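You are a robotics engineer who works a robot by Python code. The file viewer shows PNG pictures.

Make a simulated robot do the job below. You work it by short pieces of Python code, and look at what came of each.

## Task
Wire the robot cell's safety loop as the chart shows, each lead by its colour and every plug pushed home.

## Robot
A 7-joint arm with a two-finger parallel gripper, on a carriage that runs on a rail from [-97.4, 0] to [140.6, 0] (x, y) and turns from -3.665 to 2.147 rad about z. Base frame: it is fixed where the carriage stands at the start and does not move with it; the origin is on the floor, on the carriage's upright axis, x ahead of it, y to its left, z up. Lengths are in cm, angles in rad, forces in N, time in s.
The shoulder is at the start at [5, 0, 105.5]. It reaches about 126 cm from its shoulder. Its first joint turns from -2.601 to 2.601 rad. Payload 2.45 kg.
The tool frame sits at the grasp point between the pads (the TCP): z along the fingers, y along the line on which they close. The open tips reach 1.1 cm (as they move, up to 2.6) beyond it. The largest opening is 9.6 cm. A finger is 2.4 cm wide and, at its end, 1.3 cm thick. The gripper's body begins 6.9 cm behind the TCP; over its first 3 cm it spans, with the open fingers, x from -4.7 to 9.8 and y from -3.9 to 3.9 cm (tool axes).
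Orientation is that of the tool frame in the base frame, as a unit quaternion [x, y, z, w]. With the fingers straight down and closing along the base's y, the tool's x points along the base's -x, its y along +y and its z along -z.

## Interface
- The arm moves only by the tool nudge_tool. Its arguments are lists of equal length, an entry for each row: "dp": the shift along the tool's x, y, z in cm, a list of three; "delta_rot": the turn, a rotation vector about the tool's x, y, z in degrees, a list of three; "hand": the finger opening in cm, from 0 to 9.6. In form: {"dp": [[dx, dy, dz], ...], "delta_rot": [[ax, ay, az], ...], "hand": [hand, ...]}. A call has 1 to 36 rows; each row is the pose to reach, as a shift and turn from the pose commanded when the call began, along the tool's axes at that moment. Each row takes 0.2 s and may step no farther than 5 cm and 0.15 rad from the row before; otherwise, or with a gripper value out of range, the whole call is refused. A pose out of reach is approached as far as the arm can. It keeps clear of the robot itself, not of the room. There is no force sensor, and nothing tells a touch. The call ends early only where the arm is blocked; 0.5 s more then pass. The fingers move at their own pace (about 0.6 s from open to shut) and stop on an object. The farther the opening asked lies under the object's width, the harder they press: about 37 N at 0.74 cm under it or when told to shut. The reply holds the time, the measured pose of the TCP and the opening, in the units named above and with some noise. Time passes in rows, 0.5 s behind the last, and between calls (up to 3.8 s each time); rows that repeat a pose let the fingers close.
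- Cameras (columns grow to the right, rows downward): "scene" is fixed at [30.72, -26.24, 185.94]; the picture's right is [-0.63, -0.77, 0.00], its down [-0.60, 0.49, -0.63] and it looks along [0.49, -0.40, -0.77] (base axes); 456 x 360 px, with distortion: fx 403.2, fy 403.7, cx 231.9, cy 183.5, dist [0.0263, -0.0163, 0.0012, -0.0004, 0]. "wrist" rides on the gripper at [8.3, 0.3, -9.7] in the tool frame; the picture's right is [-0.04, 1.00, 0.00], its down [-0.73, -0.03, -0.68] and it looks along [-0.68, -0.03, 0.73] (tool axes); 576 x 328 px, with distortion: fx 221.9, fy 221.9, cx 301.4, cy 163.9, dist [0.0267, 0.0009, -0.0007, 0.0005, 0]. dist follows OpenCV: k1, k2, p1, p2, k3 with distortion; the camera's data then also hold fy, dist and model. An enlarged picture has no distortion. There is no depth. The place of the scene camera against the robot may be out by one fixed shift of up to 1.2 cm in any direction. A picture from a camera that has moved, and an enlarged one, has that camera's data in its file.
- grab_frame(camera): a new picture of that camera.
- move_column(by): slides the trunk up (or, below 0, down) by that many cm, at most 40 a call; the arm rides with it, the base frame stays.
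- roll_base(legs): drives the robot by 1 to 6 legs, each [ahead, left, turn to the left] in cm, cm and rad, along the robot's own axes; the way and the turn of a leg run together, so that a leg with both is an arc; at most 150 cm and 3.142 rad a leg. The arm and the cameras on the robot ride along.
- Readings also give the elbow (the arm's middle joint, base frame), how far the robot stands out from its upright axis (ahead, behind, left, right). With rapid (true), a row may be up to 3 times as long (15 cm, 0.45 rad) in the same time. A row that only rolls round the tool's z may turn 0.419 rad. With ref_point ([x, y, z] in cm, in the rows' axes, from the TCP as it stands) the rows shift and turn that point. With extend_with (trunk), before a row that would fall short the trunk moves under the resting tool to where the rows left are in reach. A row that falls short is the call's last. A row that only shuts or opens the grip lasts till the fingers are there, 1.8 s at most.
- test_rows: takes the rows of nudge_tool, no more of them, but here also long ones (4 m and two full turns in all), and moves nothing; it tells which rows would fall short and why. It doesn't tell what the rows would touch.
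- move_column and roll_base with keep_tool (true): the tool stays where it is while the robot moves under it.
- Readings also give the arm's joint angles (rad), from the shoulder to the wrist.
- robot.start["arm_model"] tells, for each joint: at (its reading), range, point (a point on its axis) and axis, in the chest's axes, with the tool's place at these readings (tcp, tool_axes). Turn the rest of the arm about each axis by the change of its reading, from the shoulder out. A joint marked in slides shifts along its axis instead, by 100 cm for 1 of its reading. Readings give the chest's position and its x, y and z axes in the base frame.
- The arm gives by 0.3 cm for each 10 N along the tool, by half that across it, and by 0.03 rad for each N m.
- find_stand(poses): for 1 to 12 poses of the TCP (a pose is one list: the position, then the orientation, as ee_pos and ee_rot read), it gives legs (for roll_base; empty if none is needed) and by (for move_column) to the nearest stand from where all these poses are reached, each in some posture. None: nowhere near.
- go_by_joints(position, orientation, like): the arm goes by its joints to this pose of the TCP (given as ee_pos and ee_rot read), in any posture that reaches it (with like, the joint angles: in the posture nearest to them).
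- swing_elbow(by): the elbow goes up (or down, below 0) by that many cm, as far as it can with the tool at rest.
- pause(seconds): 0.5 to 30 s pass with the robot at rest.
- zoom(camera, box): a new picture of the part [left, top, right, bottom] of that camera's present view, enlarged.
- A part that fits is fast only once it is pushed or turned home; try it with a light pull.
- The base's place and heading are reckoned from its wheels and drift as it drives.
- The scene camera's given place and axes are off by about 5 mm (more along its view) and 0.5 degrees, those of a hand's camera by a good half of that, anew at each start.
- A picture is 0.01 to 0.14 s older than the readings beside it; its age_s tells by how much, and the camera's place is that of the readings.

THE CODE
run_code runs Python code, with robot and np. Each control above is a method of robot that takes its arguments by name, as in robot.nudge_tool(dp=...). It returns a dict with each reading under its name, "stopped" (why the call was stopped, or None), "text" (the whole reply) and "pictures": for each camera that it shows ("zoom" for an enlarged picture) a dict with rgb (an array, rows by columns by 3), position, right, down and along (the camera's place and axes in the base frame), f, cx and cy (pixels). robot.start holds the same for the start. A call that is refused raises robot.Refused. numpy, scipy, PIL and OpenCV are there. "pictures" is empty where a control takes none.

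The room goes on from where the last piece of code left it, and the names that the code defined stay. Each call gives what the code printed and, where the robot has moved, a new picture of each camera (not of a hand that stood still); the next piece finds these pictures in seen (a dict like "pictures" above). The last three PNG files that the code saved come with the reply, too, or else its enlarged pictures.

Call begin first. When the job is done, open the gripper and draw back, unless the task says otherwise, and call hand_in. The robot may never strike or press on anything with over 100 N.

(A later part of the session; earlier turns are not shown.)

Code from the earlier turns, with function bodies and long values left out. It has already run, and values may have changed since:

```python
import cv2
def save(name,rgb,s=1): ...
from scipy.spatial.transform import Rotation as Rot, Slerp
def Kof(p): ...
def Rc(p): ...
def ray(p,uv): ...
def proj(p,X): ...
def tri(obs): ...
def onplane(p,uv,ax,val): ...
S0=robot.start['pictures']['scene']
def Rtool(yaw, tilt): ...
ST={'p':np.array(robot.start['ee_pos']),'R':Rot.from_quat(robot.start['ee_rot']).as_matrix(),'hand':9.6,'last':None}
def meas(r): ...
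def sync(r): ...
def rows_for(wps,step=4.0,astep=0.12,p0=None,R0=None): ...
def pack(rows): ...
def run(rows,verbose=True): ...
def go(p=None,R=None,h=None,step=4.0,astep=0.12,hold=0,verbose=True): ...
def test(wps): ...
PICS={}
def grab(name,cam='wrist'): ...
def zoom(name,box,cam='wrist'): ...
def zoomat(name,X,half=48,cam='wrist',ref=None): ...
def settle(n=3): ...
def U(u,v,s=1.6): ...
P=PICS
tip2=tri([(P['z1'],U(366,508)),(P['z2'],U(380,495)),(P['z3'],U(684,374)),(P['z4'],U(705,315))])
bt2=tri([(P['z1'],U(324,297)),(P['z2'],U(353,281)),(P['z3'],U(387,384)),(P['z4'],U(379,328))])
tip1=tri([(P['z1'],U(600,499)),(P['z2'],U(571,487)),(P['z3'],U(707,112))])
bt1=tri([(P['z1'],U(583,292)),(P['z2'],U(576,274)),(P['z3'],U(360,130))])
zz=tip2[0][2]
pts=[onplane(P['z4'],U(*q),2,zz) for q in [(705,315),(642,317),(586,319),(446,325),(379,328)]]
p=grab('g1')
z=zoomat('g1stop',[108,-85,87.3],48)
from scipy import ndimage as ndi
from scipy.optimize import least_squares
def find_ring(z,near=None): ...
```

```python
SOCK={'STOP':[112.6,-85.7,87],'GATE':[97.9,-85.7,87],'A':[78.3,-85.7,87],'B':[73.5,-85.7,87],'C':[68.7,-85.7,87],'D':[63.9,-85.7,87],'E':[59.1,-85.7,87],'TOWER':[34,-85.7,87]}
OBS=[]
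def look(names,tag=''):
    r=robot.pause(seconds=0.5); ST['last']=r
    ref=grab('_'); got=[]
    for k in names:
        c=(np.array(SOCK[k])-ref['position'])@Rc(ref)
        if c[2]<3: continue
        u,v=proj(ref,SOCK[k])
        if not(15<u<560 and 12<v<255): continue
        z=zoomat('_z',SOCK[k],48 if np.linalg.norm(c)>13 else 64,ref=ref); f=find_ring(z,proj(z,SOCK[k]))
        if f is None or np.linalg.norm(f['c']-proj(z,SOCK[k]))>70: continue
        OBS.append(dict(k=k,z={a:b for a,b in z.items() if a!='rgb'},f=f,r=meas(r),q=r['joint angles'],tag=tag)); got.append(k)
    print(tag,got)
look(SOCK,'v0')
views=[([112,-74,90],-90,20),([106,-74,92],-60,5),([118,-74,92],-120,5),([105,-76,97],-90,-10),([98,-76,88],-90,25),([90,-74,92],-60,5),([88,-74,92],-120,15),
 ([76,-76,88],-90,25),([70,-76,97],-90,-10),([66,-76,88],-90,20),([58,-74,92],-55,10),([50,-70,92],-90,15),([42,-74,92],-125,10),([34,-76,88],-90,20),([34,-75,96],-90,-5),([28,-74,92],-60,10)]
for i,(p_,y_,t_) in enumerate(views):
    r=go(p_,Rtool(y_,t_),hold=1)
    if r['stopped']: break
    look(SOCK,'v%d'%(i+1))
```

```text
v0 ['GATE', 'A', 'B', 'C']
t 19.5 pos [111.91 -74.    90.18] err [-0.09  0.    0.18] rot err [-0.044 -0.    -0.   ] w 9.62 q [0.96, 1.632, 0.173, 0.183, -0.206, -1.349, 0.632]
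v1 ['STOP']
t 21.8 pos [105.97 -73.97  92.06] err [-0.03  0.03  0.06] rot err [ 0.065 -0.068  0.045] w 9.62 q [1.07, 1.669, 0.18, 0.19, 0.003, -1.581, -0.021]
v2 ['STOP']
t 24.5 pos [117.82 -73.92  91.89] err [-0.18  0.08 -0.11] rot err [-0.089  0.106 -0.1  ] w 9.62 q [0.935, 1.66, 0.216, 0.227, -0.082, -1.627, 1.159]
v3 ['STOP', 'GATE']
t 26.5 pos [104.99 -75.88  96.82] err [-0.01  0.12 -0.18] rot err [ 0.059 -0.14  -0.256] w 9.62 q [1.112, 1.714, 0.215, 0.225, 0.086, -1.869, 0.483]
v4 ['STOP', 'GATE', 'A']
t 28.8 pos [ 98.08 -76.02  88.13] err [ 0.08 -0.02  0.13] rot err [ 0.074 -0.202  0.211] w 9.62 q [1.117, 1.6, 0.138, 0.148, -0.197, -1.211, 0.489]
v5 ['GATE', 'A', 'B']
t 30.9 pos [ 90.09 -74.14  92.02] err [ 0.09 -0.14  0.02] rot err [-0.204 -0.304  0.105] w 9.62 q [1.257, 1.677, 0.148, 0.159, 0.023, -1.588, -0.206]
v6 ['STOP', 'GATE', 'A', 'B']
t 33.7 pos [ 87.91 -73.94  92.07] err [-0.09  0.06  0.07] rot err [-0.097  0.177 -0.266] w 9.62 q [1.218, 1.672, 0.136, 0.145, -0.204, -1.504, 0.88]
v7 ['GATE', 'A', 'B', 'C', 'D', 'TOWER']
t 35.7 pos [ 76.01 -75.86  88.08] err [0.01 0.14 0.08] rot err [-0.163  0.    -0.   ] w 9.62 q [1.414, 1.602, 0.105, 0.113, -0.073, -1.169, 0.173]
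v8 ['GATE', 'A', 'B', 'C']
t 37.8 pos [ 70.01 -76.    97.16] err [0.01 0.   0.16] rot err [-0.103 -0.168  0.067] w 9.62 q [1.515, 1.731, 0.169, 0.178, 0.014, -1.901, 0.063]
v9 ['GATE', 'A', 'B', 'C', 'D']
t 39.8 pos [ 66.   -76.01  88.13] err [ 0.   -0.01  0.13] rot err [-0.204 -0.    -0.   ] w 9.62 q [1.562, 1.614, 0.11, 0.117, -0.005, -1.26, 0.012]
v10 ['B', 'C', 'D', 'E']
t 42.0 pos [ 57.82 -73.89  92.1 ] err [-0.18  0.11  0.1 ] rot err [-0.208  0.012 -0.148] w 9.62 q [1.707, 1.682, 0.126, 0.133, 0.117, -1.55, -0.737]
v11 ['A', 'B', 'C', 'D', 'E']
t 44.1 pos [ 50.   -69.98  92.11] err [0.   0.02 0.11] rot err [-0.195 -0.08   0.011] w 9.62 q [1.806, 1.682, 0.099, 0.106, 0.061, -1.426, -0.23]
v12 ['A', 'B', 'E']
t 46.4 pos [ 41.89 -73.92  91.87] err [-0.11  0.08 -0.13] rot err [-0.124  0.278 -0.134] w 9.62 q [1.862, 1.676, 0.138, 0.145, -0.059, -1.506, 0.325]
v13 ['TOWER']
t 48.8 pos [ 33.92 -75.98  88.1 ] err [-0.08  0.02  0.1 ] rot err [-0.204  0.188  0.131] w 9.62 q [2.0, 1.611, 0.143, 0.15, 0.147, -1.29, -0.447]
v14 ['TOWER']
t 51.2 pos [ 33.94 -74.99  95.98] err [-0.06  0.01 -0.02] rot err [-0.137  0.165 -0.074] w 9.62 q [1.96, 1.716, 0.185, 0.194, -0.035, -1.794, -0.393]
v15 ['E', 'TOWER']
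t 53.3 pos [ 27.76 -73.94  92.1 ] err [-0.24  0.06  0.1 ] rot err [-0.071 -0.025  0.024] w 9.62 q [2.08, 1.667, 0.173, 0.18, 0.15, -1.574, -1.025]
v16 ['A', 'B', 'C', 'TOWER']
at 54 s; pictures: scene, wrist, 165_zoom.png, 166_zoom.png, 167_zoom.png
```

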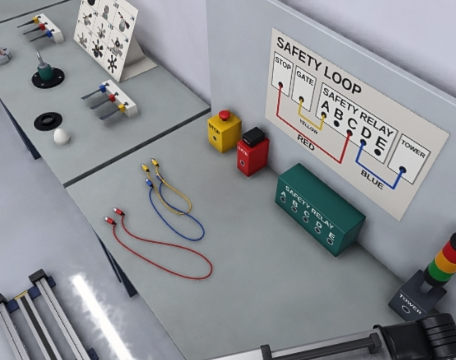

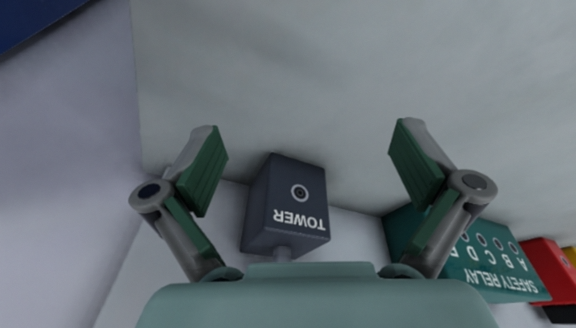

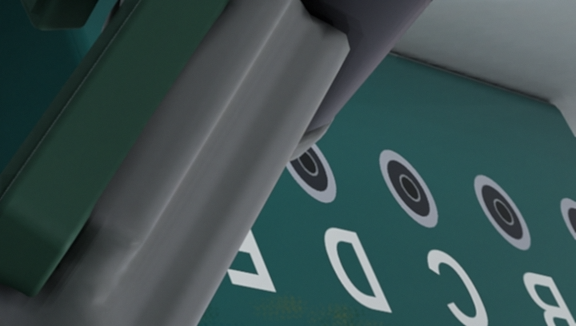

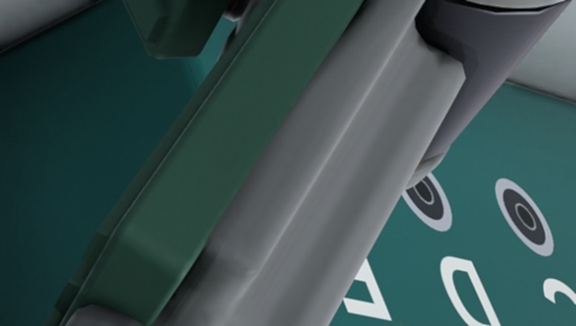

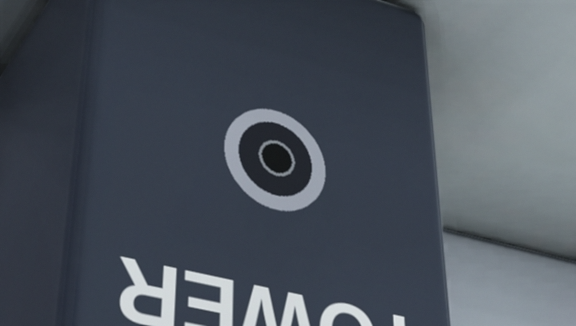

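```python
def corr(p,x):
    q=dict(p); R=Rc(p); u,_,vt=np.linalg.svd(R); R=u@vt
    q['position']=np.array(p['position'])+R@x[:3]; R2=R@Rot.from_rotvec(x[3:6]).as_matrix()
    q['right'],q['down'],q['along']=R2.T
    if len(x)>6: q['f']=p['f']*(1+x[6]); 
    if len(x)>6 and 'fy' in p: q['fy']=p['fy']*(1+x[6])
    return q
def rays(p,uv):
    n=np.c_[(uv[:,0]-p['cx'])/p['f'],(uv[:,1]-p['cy'])/p['f'],np.ones(len(uv))]@Rc(p).T
    return np.array(p['position']),n/np.linalg.norm(n,axis=1)[:,None]
def circ(p,uv,y):
    o,d=rays(p,uv); X=o+d*((y-o[1])/d[:,1])[:,None]; a=X[:,[0,2]]
    s=np.linalg.lstsq(np.c_[2*a,np.ones(len(a))],(a**2).sum(1),rcond=None)[0]
    return np.array([s[0],y,s[1]]),np.sqrt(s[2]+s[0]**2+s[1]**2)
names=list(SOCK)
def res(x,detail=False):
    out=[]
    for o in OBS:
        S=x[8+3*names.index(o['k']):][:3]; p=corr(o['z'],x[:6])
        c1,r1=circ(p,o['f']['inn'],S[1]);c2,r2=circ(p,o['f']['out'],S[1]); c=(c1+c2)/2
        d=S-p['position'];D=np.linalg.norm(d);d/=D; e=c-S; e=e-d*(e@d)
        w=1/np.sqrt(0.03**2+(0.002*D)**2)
        out.append(np.r_[e*w,((r1+r2)/2-x[6])/0.01] if not detail else np.r_[e,r1,r2,D])
    if detail: return np.array(out)
    return np.r_[np.concatenate(out),x[:3]/0.3,x[3:6]/0.006,x[7]]
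x0=np.r_[np.zeros(6),0.95,0,np.concatenate([SOCK[k] for k in names])]
s=least_squares(res,x0,loss='soft_l1'); xs=s.x
cov=np.linalg.inv(s.jac.T@s.jac);sd=np.sqrt(np.diag(cov))
print(xs[:3],np.degrees(xs[3:6]),xs[6],sd[:3],np.degrees(sd[3:6]))
for i,k in enumerate(names): print(k,xs[8+3*i:11+3*i],sd[8+3*i:11+3*i])
for o,e in zip(OBS,res(xs,True)): print(o['tag'],o['k'],e)
```

```text
[-0.233  0.066  0.572] [-0.137 -0.093  0.217] 0.9546741326849254 [0.057 0.093 0.056] [0.123 0.057 0.047]
STOP [112.618 -85.872  87.086] [0.058 0.063 0.089]
GATE [ 97.615 -85.882  87.056] [0.053 0.053 0.082]
A [ 78.199 -85.88   87.037] [0.053 0.046 0.082]
B [ 73.379 -85.907  87.01 ] [0.054 0.046 0.082]
C [ 68.566 -85.923  87.005] [0.063 0.05  0.086]
D [ 63.729 -85.864  87.023] [0.062 0.063 0.089]
E [ 58.955 -85.809  87.031] [0.058 0.071 0.086]
TOWER [ 33.607 -85.923  86.925] [0.066 0.073 0.092]
v0 GATE [ 0.006  0.029 -0.079  0.797  1.109 26.003]
v0 A [ 0.052 -0.009 -0.102  0.805  1.099 33.972]
v0 B [ 0.05  -0.018 -0.098  0.802  1.103 37.301]
v0 C [ 0.046 -0.02  -0.107  0.802  1.105 40.911]
v1 STOP [-0.021  0.014 -0.036  0.809  1.109 24.238]
v2 STOP [ 0.014  0.005  0.004  0.808  1.11  26.063]
v3 STOP [ 0.018 -0.011  0.002  0.807  1.113 25.619]
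v3 GATE [-0.025  0.019  0.019  0.314  0.404 34.249]
v4 STOP [-0.046 -0.074  0.041  0.801  1.104 27.075]
v4 GATE [-0.029 -0.062  0.059  0.793  1.106 27.049]
v4 A [-0.024 -0.044  0.065  0.803  1.109 37.373]
v5 GATE [-0.016  0.01  -0.031  0.802  1.114 21.961]
v5 A [-0.024  0.026 -0.013  0.81   1.111 29.642]
v5 B [-0.03   0.032  0.01   0.807  1.108 33.096]
v6 STOP [ 0.049  0.066  0.002  0.315  0.408 35.796]
v6 GATE [ 0.026  0.019 -0.004  0.8    1.116 26.505]
v6 A [ 0.005  0.008 -0.013  0.81   1.11  24.91 ]
v6 B [ 0.     0.007 -0.01   0.806  1.105 26.808]
v7 GATE [ 0.038  0.021 -0.022  0.801  1.109 24.282]
v7 A [ 0.02  -0.005 -0.017  0.807  1.111 28.085]
v7 B [ 0.006 -0.006  0.001  0.803  1.111 30.931]
v7 C [-0.018  0.018  0.006  0.314  0.405 34.203]
v7 D [ 0.013 -0.017 -0.002  0.309  0.406 37.775]
v7 TOWER [-0.054  0.069  0.146  0.794  1.121 64.063]
v8 GATE [-0.015 -0.042  0.088  0.798  1.106 30.718]
v8 A [ 0.019 -0.026  0.094  0.806  1.104 21.939]
v8 B [ 0.046 -0.037  0.105  0.803  1.102 22.019]
v8 C [ 0.052 -0.048  0.099  0.803  1.103 23.107]
v9 GATE [ 0.018 -0.016  0.037  0.8    1.114 38.128]
v9 A [-0.036 -0.014 -0.004  0.807  1.113 27.446]
v9 B [-0.033  0.002 -0.007  0.805  1.111 26.42 ]
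v9 C [-0.041  0.017 -0.011  0.806  1.111 26.228]
v9 D [-0.018 -0.003  0.008  0.802  1.112 26.853]
v10 B [-0.078 -0.018 -0.031  0.802  1.103 22.889]
v10 C [-0.061  0.002 -0.028  0.805  1.104 21.813]
v10 D [-0.023  0.013 -0.029  0.8    1.103 21.696]
v10 E [-0.004  0.008 -0.02   0.802  1.102 22.625]
v11 A [ 0.005 -0.009  0.024  0.803  1.113 34.798]
v11 B [ 0.031  0.008  0.037  0.801  1.109 31.451]
v11 C [ 0.043  0.015  0.03   0.803  1.108 28.514]
v11 D [ 0.046  0.005  0.032  0.801  1.108 26.062]
v11 E [ 0.021 -0.017  0.036  0.803  1.103 24.36 ]
v12 A [-0.02  -0.01  -0.025  0.807  1.11  40.215]
v12 B [ 0.026  0.027 -0.008  0.321  0.398 37.015]
v12 E [-0.026 -0.004 -0.012  0.805  1.107 29.939]
v13 TOWER [ 0.074 -0.083  0.049  0.801  1.106 27.257]
v14 TOWER [ 0.047  0.009 -0.027  0.809  1.111 21.789]
v15 E [ 0.006  0.014 -0.005  0.807  1.111 36.172]
v15 TOWER [-0.055  0.043 -0.04   0.807  1.113 26.227]
v16 A [-0.024 -0.021 -0.07   0.803  1.111 59.946]
v16 B [-0.009  0.004 -0.042  0.8    1.108 55.568]
v16 C [-0.004  0.015 -0.037  0.797  1.111 51.267]
v16 TOWER [-0.047 -0.031  0.01   0.802  1.106 26.03 ]
at 54 s; pictures: none, as the robot has not moved
```

```python
OBS=[o for o in OBS if circ(o['z'],o['f']['out'],-85.8)[1]>0.8]
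def res2(x):
    out=[]
    for o in OBS:
        S=x[8+3*names.index(o['k']):][:3]; p=corr(o['z'],np.r_[x[:6],x[7]])
        c1,r1=circ(p,o['f']['inn'],S[1]);c2,r2=circ(p,o['f']['out'],S[1]); c=(c1+c2)/2
        d=S-p['position'];D=np.linalg.norm(d);d/=D; e=c-S; e=e-d*(e@d)
        w=1/np.sqrt(0.03**2+(0.002*D)**2)
        out.append(np.r_[e*w,((r1+r2)/2-x[6])/0.01])
    return np.r_[np.concatenate(out),x[:3]/0.3,x[3:6]/0.006,x[7]/0.01]
s2=least_squares(res2,xs,loss='soft_l1');print(s2.x[:3],np.degrees(s2.x[3:6]),s2.x[6:8],s2.cost)
s=least_squares(res,xs,loss='soft_l1'); xs=s.x; print(xs[:3],np.degrees(xs[3:6]),xs[6],s.cost)
XC=xs[:6].copy()
for i,k in enumerate(names): SOCK[k]=xs[8+3*i:11+3*i].copy(); print(k,SOCK[k],s2.x[8+3*i:11+3*i])
C=lambda p:corr(p,XC)
tip2=tri([(C(P['z1']),U(366,508)),(C(P['z2']),U(380,495)),(C(P['z3']),U(684,374)),(C(P['z4']),U(705,315))]);print(tip2)
bt2=tri([(C(P['z1']),U(324,297)),(C(P['z2']),U(353,281)),(C(P['z3']),U(387,384)),(C(P['z4']),U(379,328))]);print(bt2)
tip1=tri([(C(P['z1']),U(600,499)),(C(P['z2']),U(571,487)),(C(P['z3']),U(707,112))]);print(tip1)
bt1=tri([(C(P['z1']),U(583,292)),(C(P['z2']),U(576,274)),(C(P['z3']),U(360,130))]);print(bt1)
r=go([60,-68,96],Rtool(-90,20),h=1.5)
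r=go([100,-65,94],Rtool(-45,20),h=1.5,hold=2)
p=grab('f1'); pm,Rm=meas(r)
print('cam in tool',Rm.T@(p['position']-pm),Rm.T@(C(p)['position']-pm))
z=zoom('f1z',[216,100,376,260]); im=z['rgb'].copy(); im=cv2.resize(im,None,fx=2,fy=2,interpolation=cv2.INTER_CUBIC)
for t in [(0,0,0),(1.2,0.75,0),(1.2,-0.75,0),(-1.2,0.75,0),(-1.2,-0.75,0),(1.2,0.75,2),(1.2,-0.75,2),(-1.2,0.75,2),(-1.2,-0.75,2)]:
    u,v=proj(C(z),pm+Rm@np.array(t)); cv2.circle(im,(int(u*2+1),int(v*2+1)),3,(255,0,0),-1)
save('a.png',im)
```

```text
[-0.233  0.074  0.502] [-0.137 -0.08   0.211] [0.957 0.002] 23.942840556888054
[-0.228  0.082  0.551] [-0.114 -0.089  0.213] 0.9569349756999499 24.099165147160072
STOP [112.62  -85.914  87.074] [112.618 -85.915  87.075]
GATE [ 97.632 -85.896  87.057] [ 97.631 -85.895  87.059]
A [ 78.205 -85.882  87.049] [ 78.202 -85.888  87.047]
B [ 73.378 -85.915  87.02 ] [ 73.374 -85.919  87.019]
C [ 68.578 -85.933  87.009] [ 68.576 -85.94   87.006]
D [ 63.732 -85.854  87.041] [ 63.731 -85.856  87.041]
E [ 58.962 -85.813  87.041] [ 58.959 -85.813  87.042]
TOWER [ 33.615 -85.94   86.928] [ 33.614 -85.953  86.923]
(array([122.279, -65.191,  82.65 ]), array([0.046, 0.107, 0.026, 0.041]))
(array([117.496, -65.209,  82.638]), array([0.086, 0.062, 0.027, 0.014]))
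(array([122.21 , -61.261,  82.671]), array([0.06 , 0.089, 0.037]))
(array([117.457, -61.292,  82.764]), array([0.078, 0.065, 0.03 ]))
t 56.1 pos [ 59.94 -68.07  95.85] err [-0.06 -0.07 -0.15] rot err [-0.124  0.239 -0.042] w 1.48 q [1.66, 1.745, 0.075, 0.082, 0.026, -1.396, -0.084]
t 59.0 pos [ 99.88 -65.08  93.9 ] err [-0.12 -0.08 -0.1 ] rot err [ 0.155 -0.008  0.121] w 1.48 q [1.117, 1.702, 0.105, 0.11, 0.113, -1.374, -0.332]
cam in tool [ 8.351  0.263 -9.754] [ 7.926  0.017 -9.405]
at 59 s; pictures: scene, wrist, a.png
```

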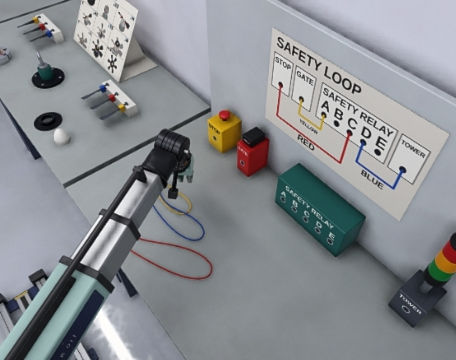

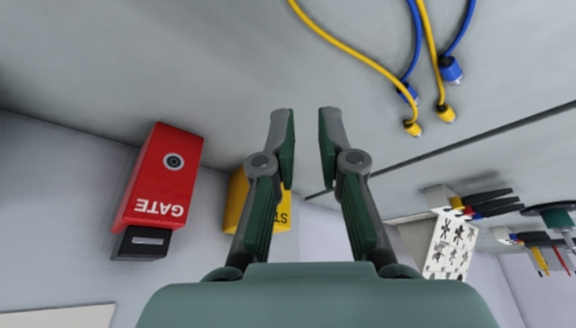

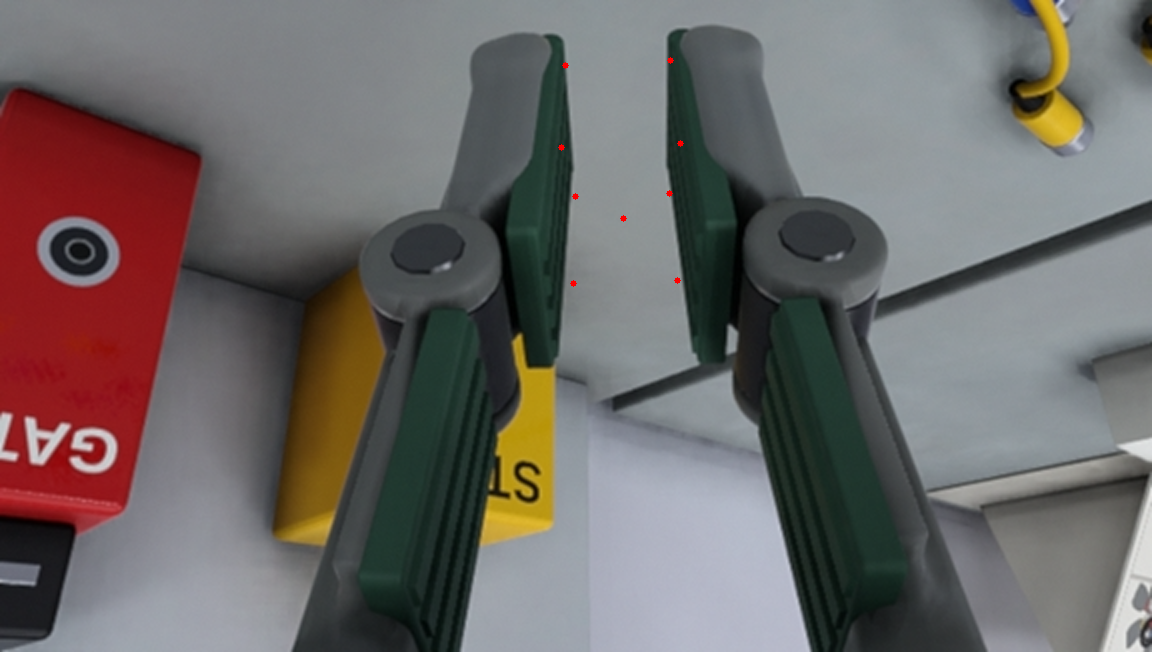

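```python
DIM=dict(s1=0.95,s2=1.77,s3=3.82,s4=4.8,rp=0.24,rc=0.75,rb=0.72)
def pproj(p,X):
    c=(X-p['position'])@Rc(p); return np.c_[c[:,0]/c[:,2]*p['f']+p['cx'],c[:,1]/c[:,2]*p['f']+p['cy']]
def contour(p,tip,a,D=None):
    # a: unit vector from boot to tip. returns 3D points and tangents
    D=D or DIM; o=p['position']; w=o-tip; wp=w-a*(w@a); d=np.linalg.norm(wp); e1=wp/d; e2=np.cross(a,e1)
    pts=[];tan=[];lab=[]
    def side(r,sa,sb,n,l):
        ph=np.arccos(r/d)
        for sg in(1,-1):
            for s in np.linspace(sa,sb,n): pts.append(tip-a*s+r*(np.cos(ph)*e1+sg*np.sin(ph)*e2));tan.append(a);lab.append(l)
    def arc(r,s,phs,l):
        for ph in np.radians(phs): pts.append(tip-a*s+r*(np.cos(ph)*e1+np.sin(ph)*e2));tan.append(-np.sin(ph)*e1+np.cos(ph)*e2);lab.append(l)
    side(D['rb'],D['s2']+0.15,D['s3']-0.2,12,0)
    side(D['rc'],D['s1']+0.15,D['s2']-0.1,4,1)
    arc(D['rb'],D['s2'],np.linspace(-70,70,13),2)
    behind=lambda s:-(w@a)>s
    if behind(D['s1']): arc(D['rc']-0.02,D['s1'],np.linspace(-70,70,13),3)
    else: arc(D['rc']-0.02,D['s1'],np.r_[np.linspace(110,140,4),np.linspace(-140,-110,4)],3)
    if behind(D['s3']): arc(D['rb']-0.03,D['s3']-0.02,np.r_[np.linspace(100,128,5),np.linspace(-128,-100,5)],4)
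    else: arc(D['rb']-0.03,D['s3']-0.02,np.linspace(-70,70,10),4)
    # tip sphere
    c=tip-a*D['rp']; v=(o-c)/np.linalg.norm(o-c); u1=a-v*(a@v);u1/=np.linalg.norm(u1);u2=np.cross(v,u1)
    for ph in np.radians(np.linspace(-50,50,7)): pts.append(c+D['rp']*(np.cos(ph)*u1+np.sin(ph)*u2));tan.append(-np.sin(ph)*u1+np.cos(ph)*u2);lab.append(5)
    return np.array(pts),np.array(tan),np.array(lab)
def edges(p,tip,a,rng,D=None):
    X,T,L=contour(p,tip,a,D); uv=pproj(p,X); t=pproj(p,X+T*0.01)-uv; t/=np.linalg.norm(t,axis=1)[:,None]; n=np.c_[-t[:,1],t[:,0]]
    if 'sm' not in p: p['sm']=cv2.GaussianBlur(p['rgb'].astype(np.float32),(0,0),0.9)
    im=p['sm']; px=p['f']/np.linalg.norm(p['position']-tip); R=max(rng*px,2.5); s=np.arange(-R,R+.01,0.25)
    E=uv.copy();ok=np.zeros(len(uv),bool)
    for i in range(len(uv)):
        xy=uv[i][:,None]+n[i][:,None]*s
        if xy[0].min()<2 or xy[1].min()<2 or xy[0].max()>im.shape[1]-3 or xy[1].max()>im.shape[0]-3: continue
        v=np.array([ndi.map_coordinates(im[...,c],[xy[1],xy[0]],order=1) for c in range(3)]).T
        if L[i] in(0,2,4):
            m=v.mean(1,keepdims=True); v=np.c_[(v-m)/(m+25)*100*2,m*0.25]
        g=np.linalg.norm(ndi.gaussian_filter1d(v,2,axis=0,order=1,mode='nearest'),axis=1)*4
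        j=np.argmax(g)
        if g[j]>2.0 and 0<j<len(s)-1: E[i]=xy[:,j];ok[i]=True
    return E,n,ok,L
def avec(yaw,pitch): return np.array([np.cos(yaw)*np.cos(pitch),np.sin(yaw)*np.cos(pitch),np.sin(pitch)])
def fitplug(ps,x0,prior=None,rngs=(0.25,0.15,0.1,0.06),dims=None,use=(0,1,2,3,4,5)):
    # x: tip(3), yaw, pitch (+dims)
    x=np.array(list(x0)+[DIM[k] for k in (dims or [])],float)
    def DD(x): return {**DIM,**dict(zip(dims or [],x[5:]))}
    for rng in rngs:
        EE=[edges(p,x[:3],avec(*x[3:5]),rng,DD(x)) for p in ps]
        def f(y):
            out=[]
            for p,(E,n,ok,L) in zip(ps,EE):
                X,_,_=contour(p,y[:3],avec(*y[3:5]),DD(y)); px=p['f']/np.linalg.norm(p['position']-y[:3]); k=ok&np.isin(L,use)
                out.append((((pproj(p,X)-E)*n).sum(1)/px/0.012)[k])
            if prior: out.append(prior(y))
            return np.concatenate(out)
        s=least_squares(f,x,loss='soft_l1' if rng>0.12 else 'cauchy'); x=s.x
    fitplug.info=(len(s.fun),np.median(np.abs(s.fun))*0.012,np.sqrt(np.diag(np.linalg.pinv(s.jac.T@s.jac))))
    return x
def draw(p,x,s=2,socks=(),D=None):
    im=cv2.resize(p['rgb'].astype(np.uint8),None,fx=s,fy=s,interpolation=cv2.INTER_CUBIC)
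    if x is not None:
        X,_,L=contour(p,np.array(x[:3]),avec(*x[3:5]),D)
        for u,v in pproj(p,X): cv2.circle(im,(int(round((u+.5)*s-.5)),int(round((v+.5)*s-.5))),2,(0,255,0),-1)
    for S in socks:
        t=np.linspace(0,2*np.pi,36,endpoint=False)
        for r_ in(0.805,1.108):
            for u,v in pproj(p,S+r_*np.c_[np.cos(t),0*t,np.sin(t)]): cv2.circle(im,(int(round((u+.5)*s-.5)),int(round((v+.5)*s-.5))),1,(255,0,255),-1)
    return im
ps=[C(P[k]) for k in('z1','z2','z2b','z3','z4')]
x=fitplug(ps,[122.28,-65.19,82.65,0,0],dims=list(DIM)); print(x,fitplug.info)
x1=fitplug(ps[:4],[122.21,-61.26,82.65,0,0],dims=list(DIM)); print(x1,fitplug.info)
Dn=dict(zip(DIM,x[5:]))
save('a.png',np.vstack([np.hstack([draw(ps[0],x,1,D=Dn),draw(ps[2],x,1,D=Dn)]),np.hstack([draw(ps[3],x,1,D=Dn),draw(ps[4],x,1,D=Dn)])]))
z=zoom('sg',[200,100,290,180],'scene'); save('b.png',z['rgb'],2)
save('c.png',P['f1']['rgb'][100:280,90:270],5)
```

```text
[ 1.222e+02 -6.523e+01  8.268e+01 -1.101e-02  1.385e-02  8.590e-01  1.682e+00  3.742e+00 -2.831e+09 -2.142e-01  7.423e-01  7.275e-01] (366, np.float64(0.021063294612117544), array([0.011, 0.006, 0.013, 0.002, 0.006, 0.012, 0.012, 0.013, 0.   , 0.031, 0.004, 0.002]))
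[ 1.222e+02 -6.127e+01  8.259e+01 -3.058e-03 -4.177e-02  8.561e-01  1.722e+00  3.797e+00  1.616e+08  5.193e-04  6.226e-01  7.131e-01] (297, np.float64(0.026646896522644035), array([0.009, 0.006, 0.015, 0.002, 0.007, 0.012, 0.012, 0.014, 0.   , 0.02 , 0.007, 0.002]))
at 59 s; pictures: a.png, b.png, c.png
```

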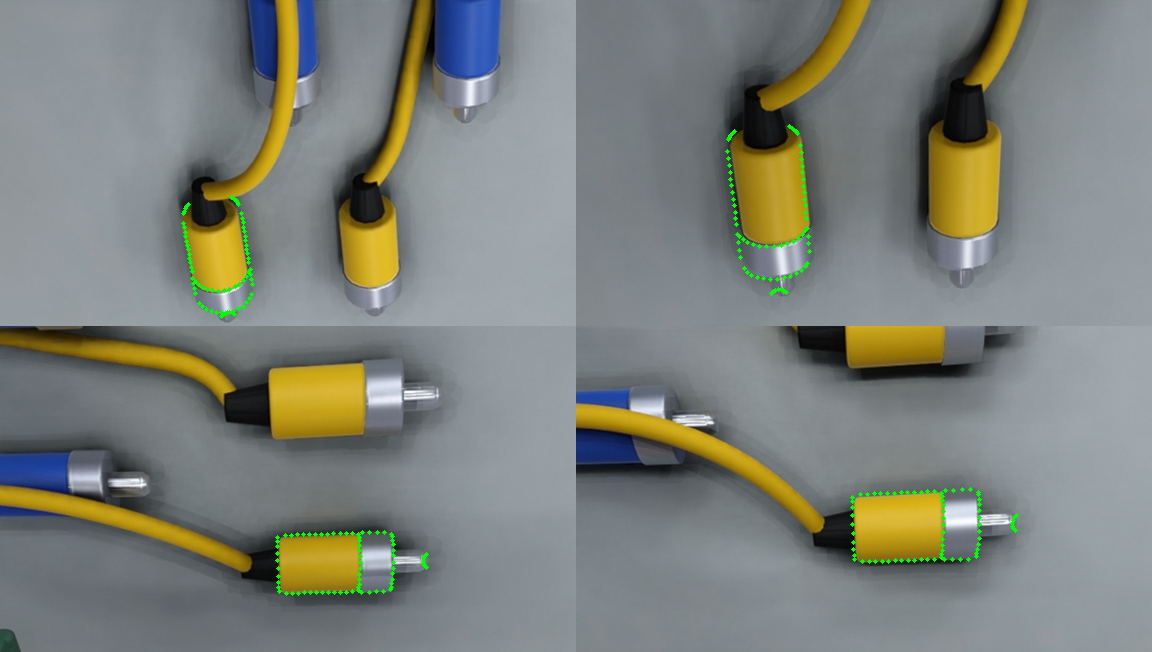

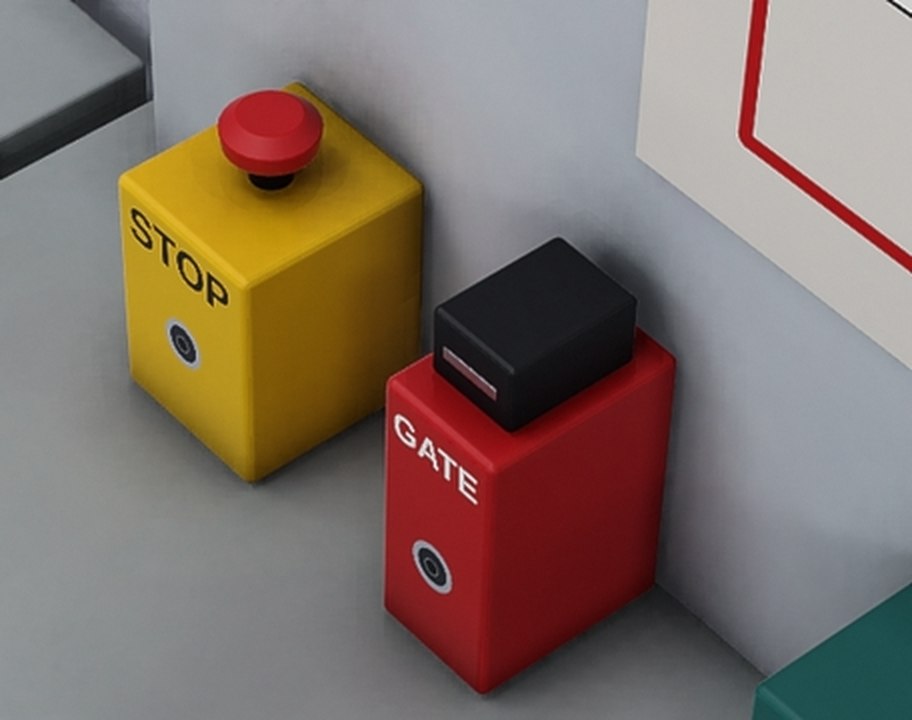

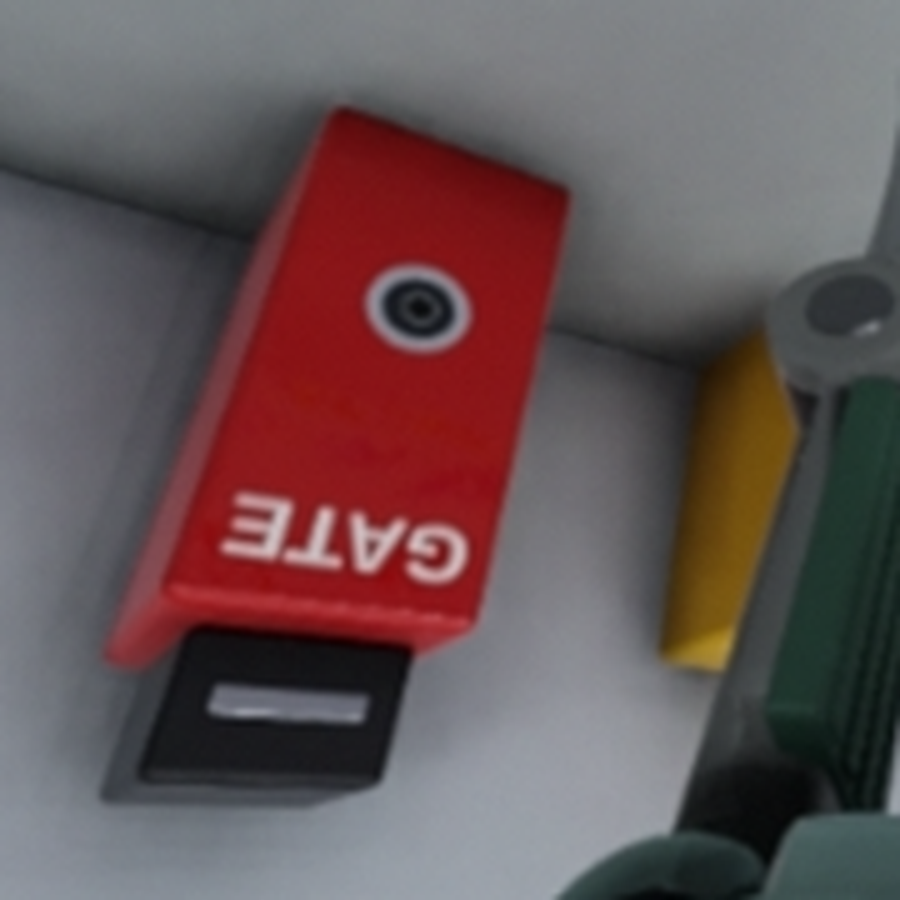

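```python
pr=lambda y:np.array([(y[2]-82.66)/0.005,y[4]/0.002])
for k,t0 in(('z3',[122.28,-65.19]),('z4',[122.28,-65.19]),('z3',[122.21,-61.26]),('z2b',[122.28,-65.19]),('z2b',[122.21,-61.26])):
    x=fitplug([C(P[k])],t0+[82.66,0,0],prior=pr,dims=['s1','s2','s3','rc','rb'],rngs=(0.15,0.1,0.06)); print(k,x,fitplug.info[:2])
f=lambda u,v:(90+(u+.5)/5-.5,100+(v+.5)/5-.5)
for nm,a,b in[('red top R',(497,465),(168,592)),('red top L',(388,380),(475,625)),('blk top R',(512,370),(143,778)),('blk top L',(436,305),(380,780)),('bottom R',(484,692),(337,106))]:
    print(nm,tri([(P['sg'],U(*a,2)),(C(P['f1']),f(*b))]))
```

```text
z3 [122.194 -65.222  82.66   -0.011   0.001   0.862   1.691   3.767   0.75    0.725] (77, np.float64(0.005956132448944022))
code14:10: RuntimeWarning: invalid value encountered in arccos
  ph=np.arccos(r/d)
z4 [122.181 -65.2    82.66    0.011   0.001   0.864   1.686   3.75    0.746   0.721] (74, np.float64(0.004282686181435318))
z3 [122.17  -61.254  82.66    0.007   0.001   0.852   1.67    3.746   0.75    0.712] (77, np.float64(0.0037603448602488198))
z2b [122.272 -65.119  82.66    0.007   0.      0.958   1.827   3.822   0.654   0.72 ] (77, np.float64(0.005447764386193116))
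z2b [122.218 -61.195  82.66    0.015   0.      0.937   1.791   3.765   0.66    0.724] (77, np.float64(0.0037986369440618033))
red top R (array([ 94.77 , -85.803,  94.402]), array([0.24, 0.24]))
red top L (array([100.382, -85.598,  94.372]), array([0.239, 0.239]))
blk top R (array([ 95.527, -87.028,  97.663]), array([0.258, 0.258]))
blk top L (array([ 99.667, -87.178,  97.558]), array([0.282, 0.282]))
bottom R (array([ 94.632, -85.469,  82.62 ]), array([0.184, 0.184]))
at 59 s; pictures: none, as the robot has not moved
```

```python
DIM.update(s1=0.92,s2=1.74,s3=3.81,rc=0.75,rb=0.72)
ZP=82.66; TILT=12; G=np.array([0,0,2.22]); SG=3.15
for k,t0 in(('z1',[122.28,-65.19]),('z2',[122.28,-65.19]),('z2',[122.21,-61.26]),('z2b',[122.28,-65.19]),('z2b',[122.21,-61.26])):
    x=fitplug([C(P[k])],t0+[82.66,0,0],use=(0,2,3,4)); print(k,x[:3],np.degrees(x[3:]),fitplug.info[:2])
def grasp_pose(x,tilt=None,up=0):
    a=avec(x[3],0); R=Rtool(np.degrees(x[3]),TILT if tilt is None else tilt)
    g=np.array([x[0],x[1],ZP+up])-a*SG
    return g-R@G,R
def servo(p,R,h=None,n=3,tol=0.06,verbose=True):
    # go to p,R by the readings, trimming the small steady error
    p=np.array(p,float); off=ST.get('off',np.zeros(3))
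    r=go(p+off,R,h,step=2,hold=1,verbose=False)
    for i in range(n):
        if r['stopped']: return r
        e=meas(r)[0]-p
        if np.abs(e).max()<tol: break
        off=np.clip(off-0.8*e,-0.5,0.5); r=go(p+off,R,h,hold=1,verbose=False)
    ST['off']=off
    pm,Rm=meas(r)
    if verbose: print('servo t',r['t'],pm,'e',pm-p,'off',off,'rot e',np.degrees(Rot.from_matrix(Rm@R.T).as_rotvec()),'w',r['width'])
    return r
onT=lambda y:np.array([(y[2]-ZP)/0.05,y[4]/0.01])
def seeplug(x,name='pl',prior=onT,half=52,rngs=(0.3,0.2,0.1,0.06),use=(0,2,3,4)):
    c=np.array(x[:3])-avec(*x[3:5])*2.2
    z=C(zoomat(name,c,half,ref=C(grab('_')))); y=fitplug([z],x[:5],prior=prior,use=use,rngs=rngs)
    print('plug',y[:3],np.degrees(y[3:5]),fitplug.info[:2]); return y,z
xp=np.array([122.26,-65.19,ZP,0,0])
pg,Rg=grasp_pose(xp,up=4)
go(pg+[0,0,4],Rg,2.8); r=servo(pg,Rg,2.8)
xp,z=seeplug(xp,half=70); save('a.png',draw(z,xp))
```

```text
Traceback (most recent call last):
  File "code16", line 5, in <module>
    x=fitplug([C(P[k])],t0+[82.66,0,0],use=(0,2,3,4)); print(k,x[:3],np.degrees(x[3:]),fitplug.info[:2])
  File "code14", line 56, in fitplug
    s=least_squares(f,x,loss='soft_l1' if rng>0.12 else 'cauchy'); x=s.x
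  File "code14", line 53, in f
    out.append((((pproj(p,X)-E)*n).sum(1)/px/0.012)[k])
                  ~~~~~~~~~~^~
ValueError: operands could not be broadcast together with shapes (70,2) (75,2)
at 59 s; pictures: none, as the robot has not moved
```

```python
def contour(p,tip,a,D=None,fl=None):
    D=D or DIM; o=p['position']; w=o-tip; wp=w-a*(w@a); d=np.linalg.norm(wp); e1=wp/d; e2=np.cross(a,e1)
    pts=[];tan=[];lab=[]
    if fl is None: fl=-(w@a)
    def side(r,sa,sb,n,l):
        ph=np.arccos(min(r/d,0.99))
        for sg in(1,-1):
            for s in np.linspace(sa,sb,n): pts.append(tip-a*s+r*(np.cos(ph)*e1+sg*np.sin(ph)*e2));tan.append(a);lab.append(l)
    def arc(r,s,phs,l):
        for ph in np.radians(phs): pts.append(tip-a*s+r*(np.cos(ph)*e1+np.sin(ph)*e2));tan.append(-np.sin(ph)*e1+np.cos(ph)*e2);lab.append(l)
    side(D['rb'],D['s2']+0.15,D['s3']-0.2,12,0)
    side(D['rc'],D['s1']+0.15,D['s2']-0.1,4,1)
    arc(D['rb'],D['s2'],np.linspace(-70,70,13),2)
    if fl>0.92: arc(D['rc']-0.02,D['s1'],np.linspace(-70,70,13),3)
    else: arc(D['rc']-0.02,D['s1'],np.r_[np.linspace(110,140,4),np.linspace(-140,-110,4)],3)
    if fl>3.8: arc(D['rb']-0.03,D['s3']-0.02,np.r_[np.linspace(100,128,5),np.linspace(-128,-100,5)],4)
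    else: arc(D['rb']-0.03,D['s3']-0.02,np.linspace(-70,70,10),4)
    c=tip-a*D['rp']; v=(o-c)/np.linalg.norm(o-c); u1=a-v*(a@v);u1/=np.linalg.norm(u1);u2=np.cross(v,u1)
    for ph in np.radians(np.linspace(-50,50,7)): pts.append(c+D['rp']*(np.cos(ph)*u1+np.sin(ph)*u2));tan.append(-np.sin(ph)*u1+np.cos(ph)*u2);lab.append(5)
    return np.array(pts),np.array(tan),np.array(lab)
def fitplug(ps,x0,prior=None,rngs=(0.25,0.15,0.1,0.06),dims=None,use=(0,1,2,3,4,5)):
    x=np.array(list(x0)+[DIM[k] for k in (dims or [])],float)
    def DD(x): return {**DIM,**dict(zip(dims or [],x[5:]))}
    for rng in rngs:
        EE=[edges(p,x[:3],avec(*x[3:5]),rng,DD(x)) for p in ps]; FL=[-((p['position']-x[:3])@avec(*x[3:5])) for p in ps]
        def f(y):
            out=[]
            for p,(E,n,ok,L),fl in zip(ps,EE,FL):
                X,_,_=contour(p,y[:3],avec(*y[3:5]),DD(y),fl); px=p['f']/np.linalg.norm(p['position']-x[:3]); k=ok&np.isin(L,use)
                out.append((((pproj(p,X)-E)*n).sum(1)/px/0.012)[k])
            if prior: out.append(prior(y))
            out.append((y[:5]-np.array(x0[:5]))/[1,1,1,0.3,0.3])
            return np.concatenate(out)
        s=least_squares(f,x,loss='soft_l1' if rng>0.12 else 'cauchy'); x=s.x
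    fitplug.info=(len(s.fun),round(float(np.median(np.abs(s.fun))*0.012),4),np.sqrt(np.diag(np.linalg.pinv(s.jac.T@s.jac))))
    return x
for k,t0 in(('z1',[122.28,-65.19]),('z2',[122.28,-65.19]),('z2',[122.21,-61.26]),('z2b',[122.28,-65.19]),('z2b',[122.21,-61.26])):
    x=fitplug([C(P[k])],t0+[82.66,0,0],use=(0,2,3,4)); print(k,x[:3],np.degrees(x[3:]),fitplug.info[:2])
def grasp_pose(x,tilt=None,up=0):
    a=avec(x[3],0); R=Rtool(np.degrees(x[3]),TILT if tilt is None else tilt)
    g=np.array([x[0],x[1],ZP+up])-a*SG
    return g-R@G,R
def servo(p,R,h=None,n=3,tol=0.06,verbose=True):
    p=np.array(p,float); off=ST.get('off',np.zeros(3))
    r=go(p+off,R,h,step=2,hold=1,verbose=False)
    for i in range(n):
        if r['stopped']: return r
        e=meas(r)[0]-p
        if np.abs(e).max()<tol: break
        off=np.clip(off-0.8*e,-0.5,0.5); r=go(p+off,R,h,hold=1,verbose=False)
    ST['off']=off
    pm,Rm=meas(r)
    if verbose: print('servo t',r['t'],pm,'e',pm-p,'off',off,'rot e',np.degrees(Rot.from_matrix(Rm@R.T).as_rotvec()),'w',r['width'])
    return r
onT=lambda y:np.array([(y[2]-ZP)/0.01,y[4]/0.003])
def seeplug(x,name='pl',prior=onT,half=52,rngs=(0.3,0.2,0.1,0.06),use=(0,2,3,4)):
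    c=np.array(x[:3])-avec(*x[3:5])*2.2
    z=C(zoomat(name,c,half,ref=C(grab('_')))); y=fitplug([z],x[:5],prior=prior,use=use,rngs=rngs)
    print('plug',y[:3],np.degrees(y[3:5]),fitplug.info[:2]); return y,z
xp=np.array([122.26,-65.19,ZP,0,0])
pg,Rg=grasp_pose(xp,up=4)
go(pg+[0,0,4],Rg,2.8); r=servo(pg,Rg,2.8)
xp,z=seeplug(xp,half=70); save('a.png',draw(z,xp))
```

```text
z1 [122.981 -65.352  82.117] [0.757 2.767] (65, 0.0076)
z2 [122.394 -65.227  82.294] [-0.839 -0.826] (64, 0.0071)
z2 [122.101 -61.237  82.44 ] [ 0.611 -7.224] (65, 0.011)
z2b [122.367 -65.208  82.314] [-0.722 -2.013] (65, 0.007)
z2b [122.218 -61.196  82.359] [ 0.807 -5.496] (65, 0.0085)
t 61.0 pos [118.68 -64.88  92.94] err [0.032 0.31  0.109] rot err [-0.114  0.294 -0.012] w 2.81 q [0.925, 1.676, 0.176, 0.182, 0.161, -1.548, -0.916]
servo t 62.8 [118.66 -65.14  88.86] e [0.012 0.05  0.029] off [0.045 0.016 0.186] rot e [-0.216  0.294 -0.138] w 2.81
plug [121.986 -65.127  82.652] [0.653 0.012] (67, 0.0036)
at 63 s; pictures: scene, wrist, a.png
```

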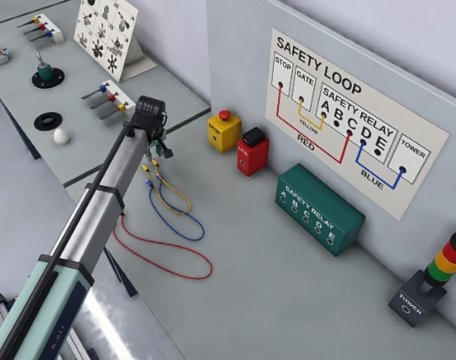

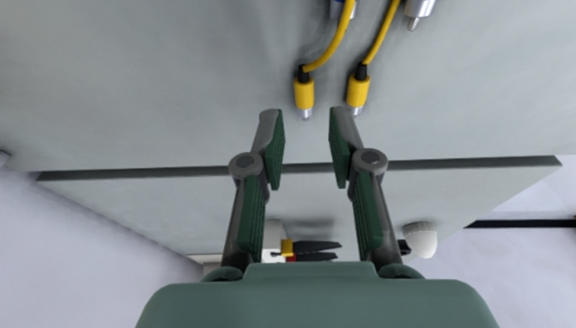

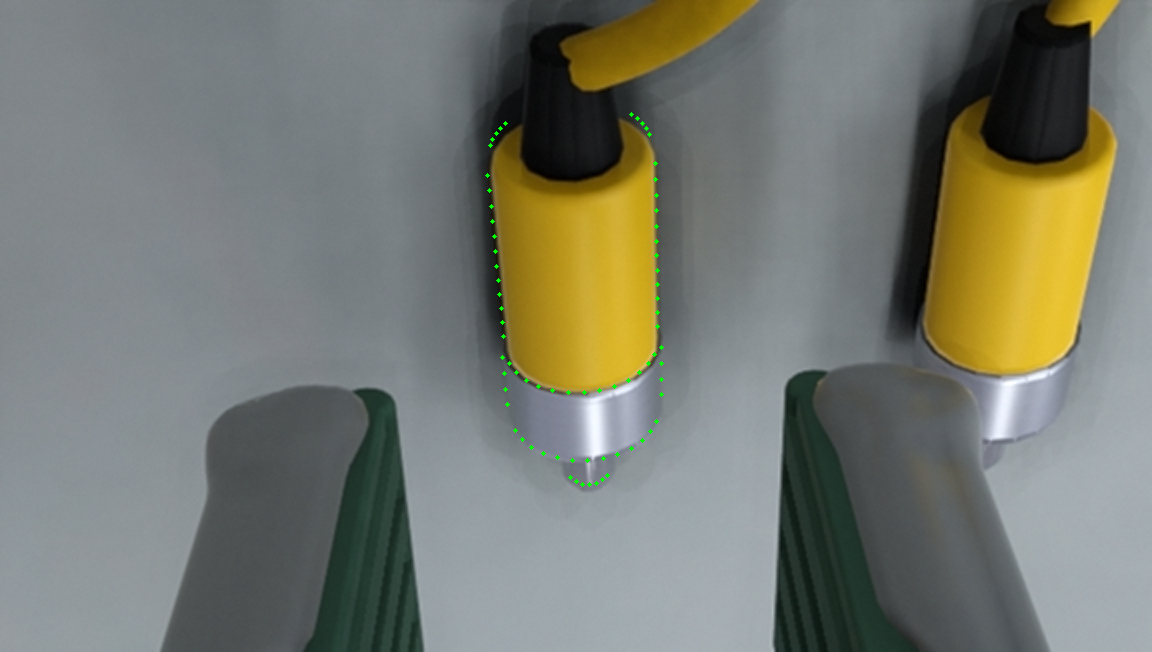

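```python
def trirays(rs):
    A=np.zeros((3,3));b=np.zeros(3)
    for o,d in rs:
        M=np.eye(3)-np.outer(d,d);A+=M;b+=M@o
    X=np.linalg.solve(A,b); return X,np.array([-(np.eye(3)-np.outer(d,d))@(X-o) for o,d in rs])
for t0,ks in(([122.2,-65.19],('z1','z2','z2b','z3','z4','pl')),([122.2,-61.26],('z1','z2','z2b','z3','pl'))):
    rs=[]
    for k in ks:
        p=C(P[k]); x=fitplug([p],t0+[82.6,0,0],prior=lambda y:np.array([y[4]/0.002]),use=(0,2,3,4))
        c=x[:3]-avec(*x[3:])*2.4; d=c-p['position']; rs.append((p['position'],d/np.linalg.norm(d))); print(k,c,np.degrees(x[3]),np.linalg.norm(d))
    X,e=trirays(rs); print(X);print(e); print([round(np.linalg.norm(X-o),2) for o,d in rs])
```

```text
z1 [120.476 -65.358  82.103] 0.5965029490675595 34.58793011491715
z2 [120.021 -65.199  82.291] -0.9053189321140233 22.473075847654542
z2b [120.083 -65.204  82.231] -0.3768074347439979 22.564361469141154
z3 [119.837 -65.147  82.75 ] -0.35358278381431896 18.999581914329145
z4 [119.84  -65.229  82.642] 0.18637581877284534 18.51690133038799
pl [119.876 -65.172  82.315] 0.25261007295974236 17.81950752782703
[119.824 -65.194  82.611]
[[ 0.063 -0.039  0.072]
 [-0.003  0.034 -0.006]
 [ 0.014  0.037  0.004]
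 [ 0.019 -0.021  0.012]
 [ 0.018 -0.037  0.004]
 [-0.111  0.025 -0.086]]
[np.float64(33.75), np.float64(22.1), np.float64(22.11), np.float64(19.14), np.float64(18.54), np.float64(17.56)]
z1 [120.151 -61.363  82.414] 0.8988423287364474 33.76659648739101
z2 [120.101 -61.224  82.152] 0.1716571205888605 22.580763275686547
z2b [120.079 -61.206  82.22 ] 0.2512454896314364 22.518084791673516
z3 [119.846 -61.289  82.589] 0.6394663708913847 17.668009404647748
pl [119.876 -61.168  82.311] 1.4508980495868908 18.224608256861018
[119.799 -61.274  82.633]
[[ 0.062 -0.075  0.067]
 [-0.003  0.007 -0.001]
 [ 0.01   0.029  0.009]
 [ 0.044 -0.001  0.003]
 [-0.113  0.04  -0.077]]
[np.float64(33.36), np.float64(22.01), np.float64(22.02), np.float64(17.62), np.float64(17.91)]
at 63 s; pictures: none, as the robot has not moved
```

```python
ZP=82.62; DIM['rb']=0.71
xp=np.array([122.15,-65.17,ZP,0,0])
pg,Rg=grasp_pose(xp,up=1.0); r=servo(pg,Rg)
xq,z=seeplug(xp,half=60); im1=draw(z,xq,1)
pg,Rg=grasp_pose(xp,up=0.0); r=servo(pg,Rg)
xq,z=seeplug(xp,half=60); save('a.png',draw(z,xq))
z=zoom('s',[125,140,185,190],'scene'); save('b.png',z['rgb'],2)
```

```text
servo t 66.1 [118.64 -65.17  85.78] e [ 0.102  0.    -0.011] off [ 0.13  -0.088 -0.002] rot e [-0.216  0.294 -0.138] w 2.81
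plug [122.081 -65.114  82.731] [ 0.394 -2.212] (67, 0.0044)
servo t 68.1 [118.63 -65.13  84.84] e [0.092 0.04  0.049] off [ 0.054 -0.032 -0.15 ] rot e [-0.216  0.18  -0.138] w 2.74
plug [122.121 -65.096  82.62 ] [ 0.71  -0.044] (67, 0.0062)
at 68 s; pictures: scene, wrist, a.png, b.png
```

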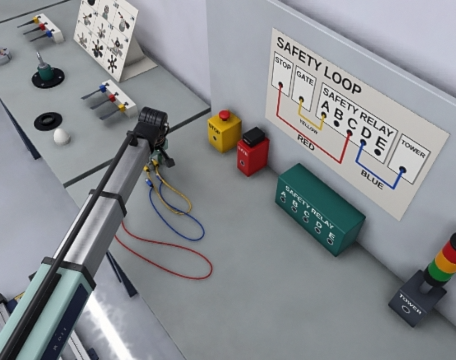

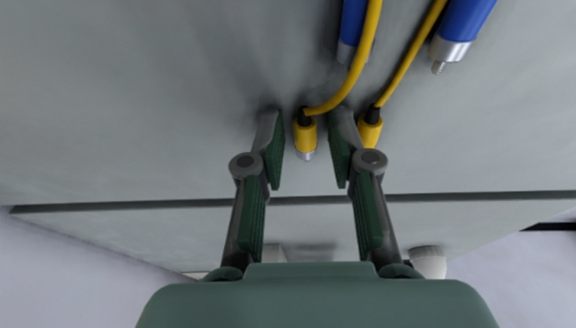

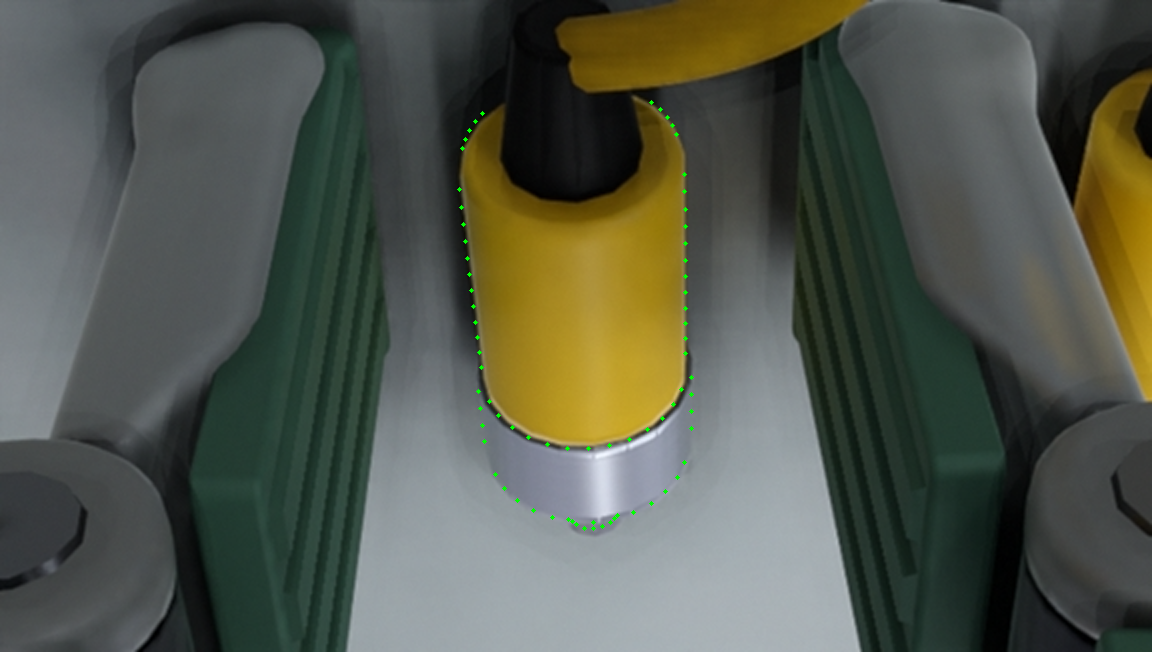

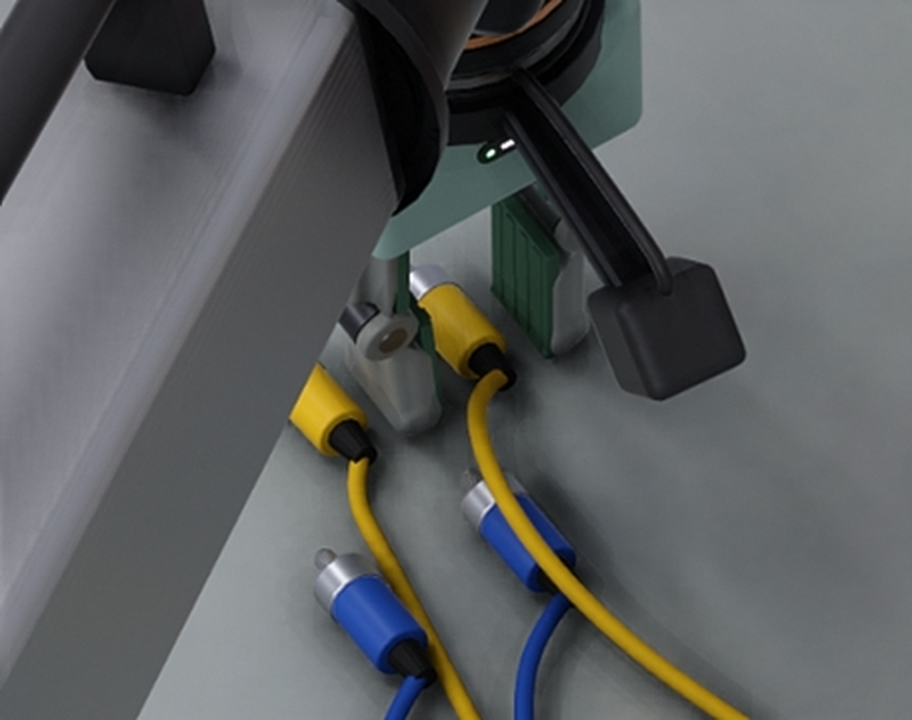

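```python
def inhand(x,r):
    pm,Rm=meas(r); return Rm.T@(x[:3]-pm),Rm.T@avec(*x[3:5])
def outhand(H,r):
    pm,Rm=meas(r); a=Rm@H[1]; return np.r_[pm+Rm@H[0],np.arctan2(a[1],a[0]),np.arcsin(a[2])]
def seehand(H,name='ih',half=56,rngs=(0.25,0.15,0.1,0.06)):
    r=robot.pause(seconds=0.5); ST['last']=r; x0=outhand(H,r)
    x,z=seeplug(x0,name,prior=None,half=half,rngs=rngs); H2=inhand(x,r)
    print('in hand tip',H2[0],'axis',H2[1],'tilt',round(np.degrees(np.arctan2(H2[1][2],-H2[1][0])),2),'w',r['width']); return H2,x,z
r=go(h=0.0,hold=3)
H0=inhand(xq,r); print(H0)
xq,z=seeplug(xq,half=56); H0=inhand(xq,r); print(H0); im1=draw(z,xq,1)
H1,x,z=seehand(H0); im2=draw(z,x,1)
r=go(ST['p']+[0,0,5],step=1.5,hold=2)
H,x,z=seehand(H0); save('a.png',np.vstack([np.hstack([im1,im2]),draw(z,x,2)]))
```

```text
t 69.5 pos [118.48 -65.03  84.72] err [-0.112  0.172  0.079] rot err [ 0.012 -0.174 -0.114] w 1.39 q [0.93, 1.576, 0.175, 0.18, 0.169, -1.45, -0.934]
(array([-3.116, -0.059,  2.82 ]), array([-0.977,  0.014,  0.212]))
plug [122.577 -65.122  82.622] [-0.339  5.228] (67, 0.0121)
(array([-3.562, -0.084,  2.915]), array([-0.993, -0.004,  0.121]))
plug [122.551 -65.105  82.746] [0.018 6.728] (64, 0.0086)
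in hand tip [-3.564 -0.068  2.788] axis [-0.995  0.002  0.095] tilt 5.45 w 1.39
t 73.0 pos [118.53 -65.11  89.54] err [-0.062  0.092 -0.101] rot err [ 0.012 -0.06  -0.114] w 1.39 q [0.93, 1.635, 0.176, 0.182, 0.168, -1.51, -0.925]
plug [122.781 -65.151  87.256] [0.073 8.554] (65, 0.0092)
in hand tip [-3.768  0.148  3.233] axis [-0.998  0.003  0.061] tilt 3.51 w 1.39
at 74 s; pictures: scene, wrist, a.png
```

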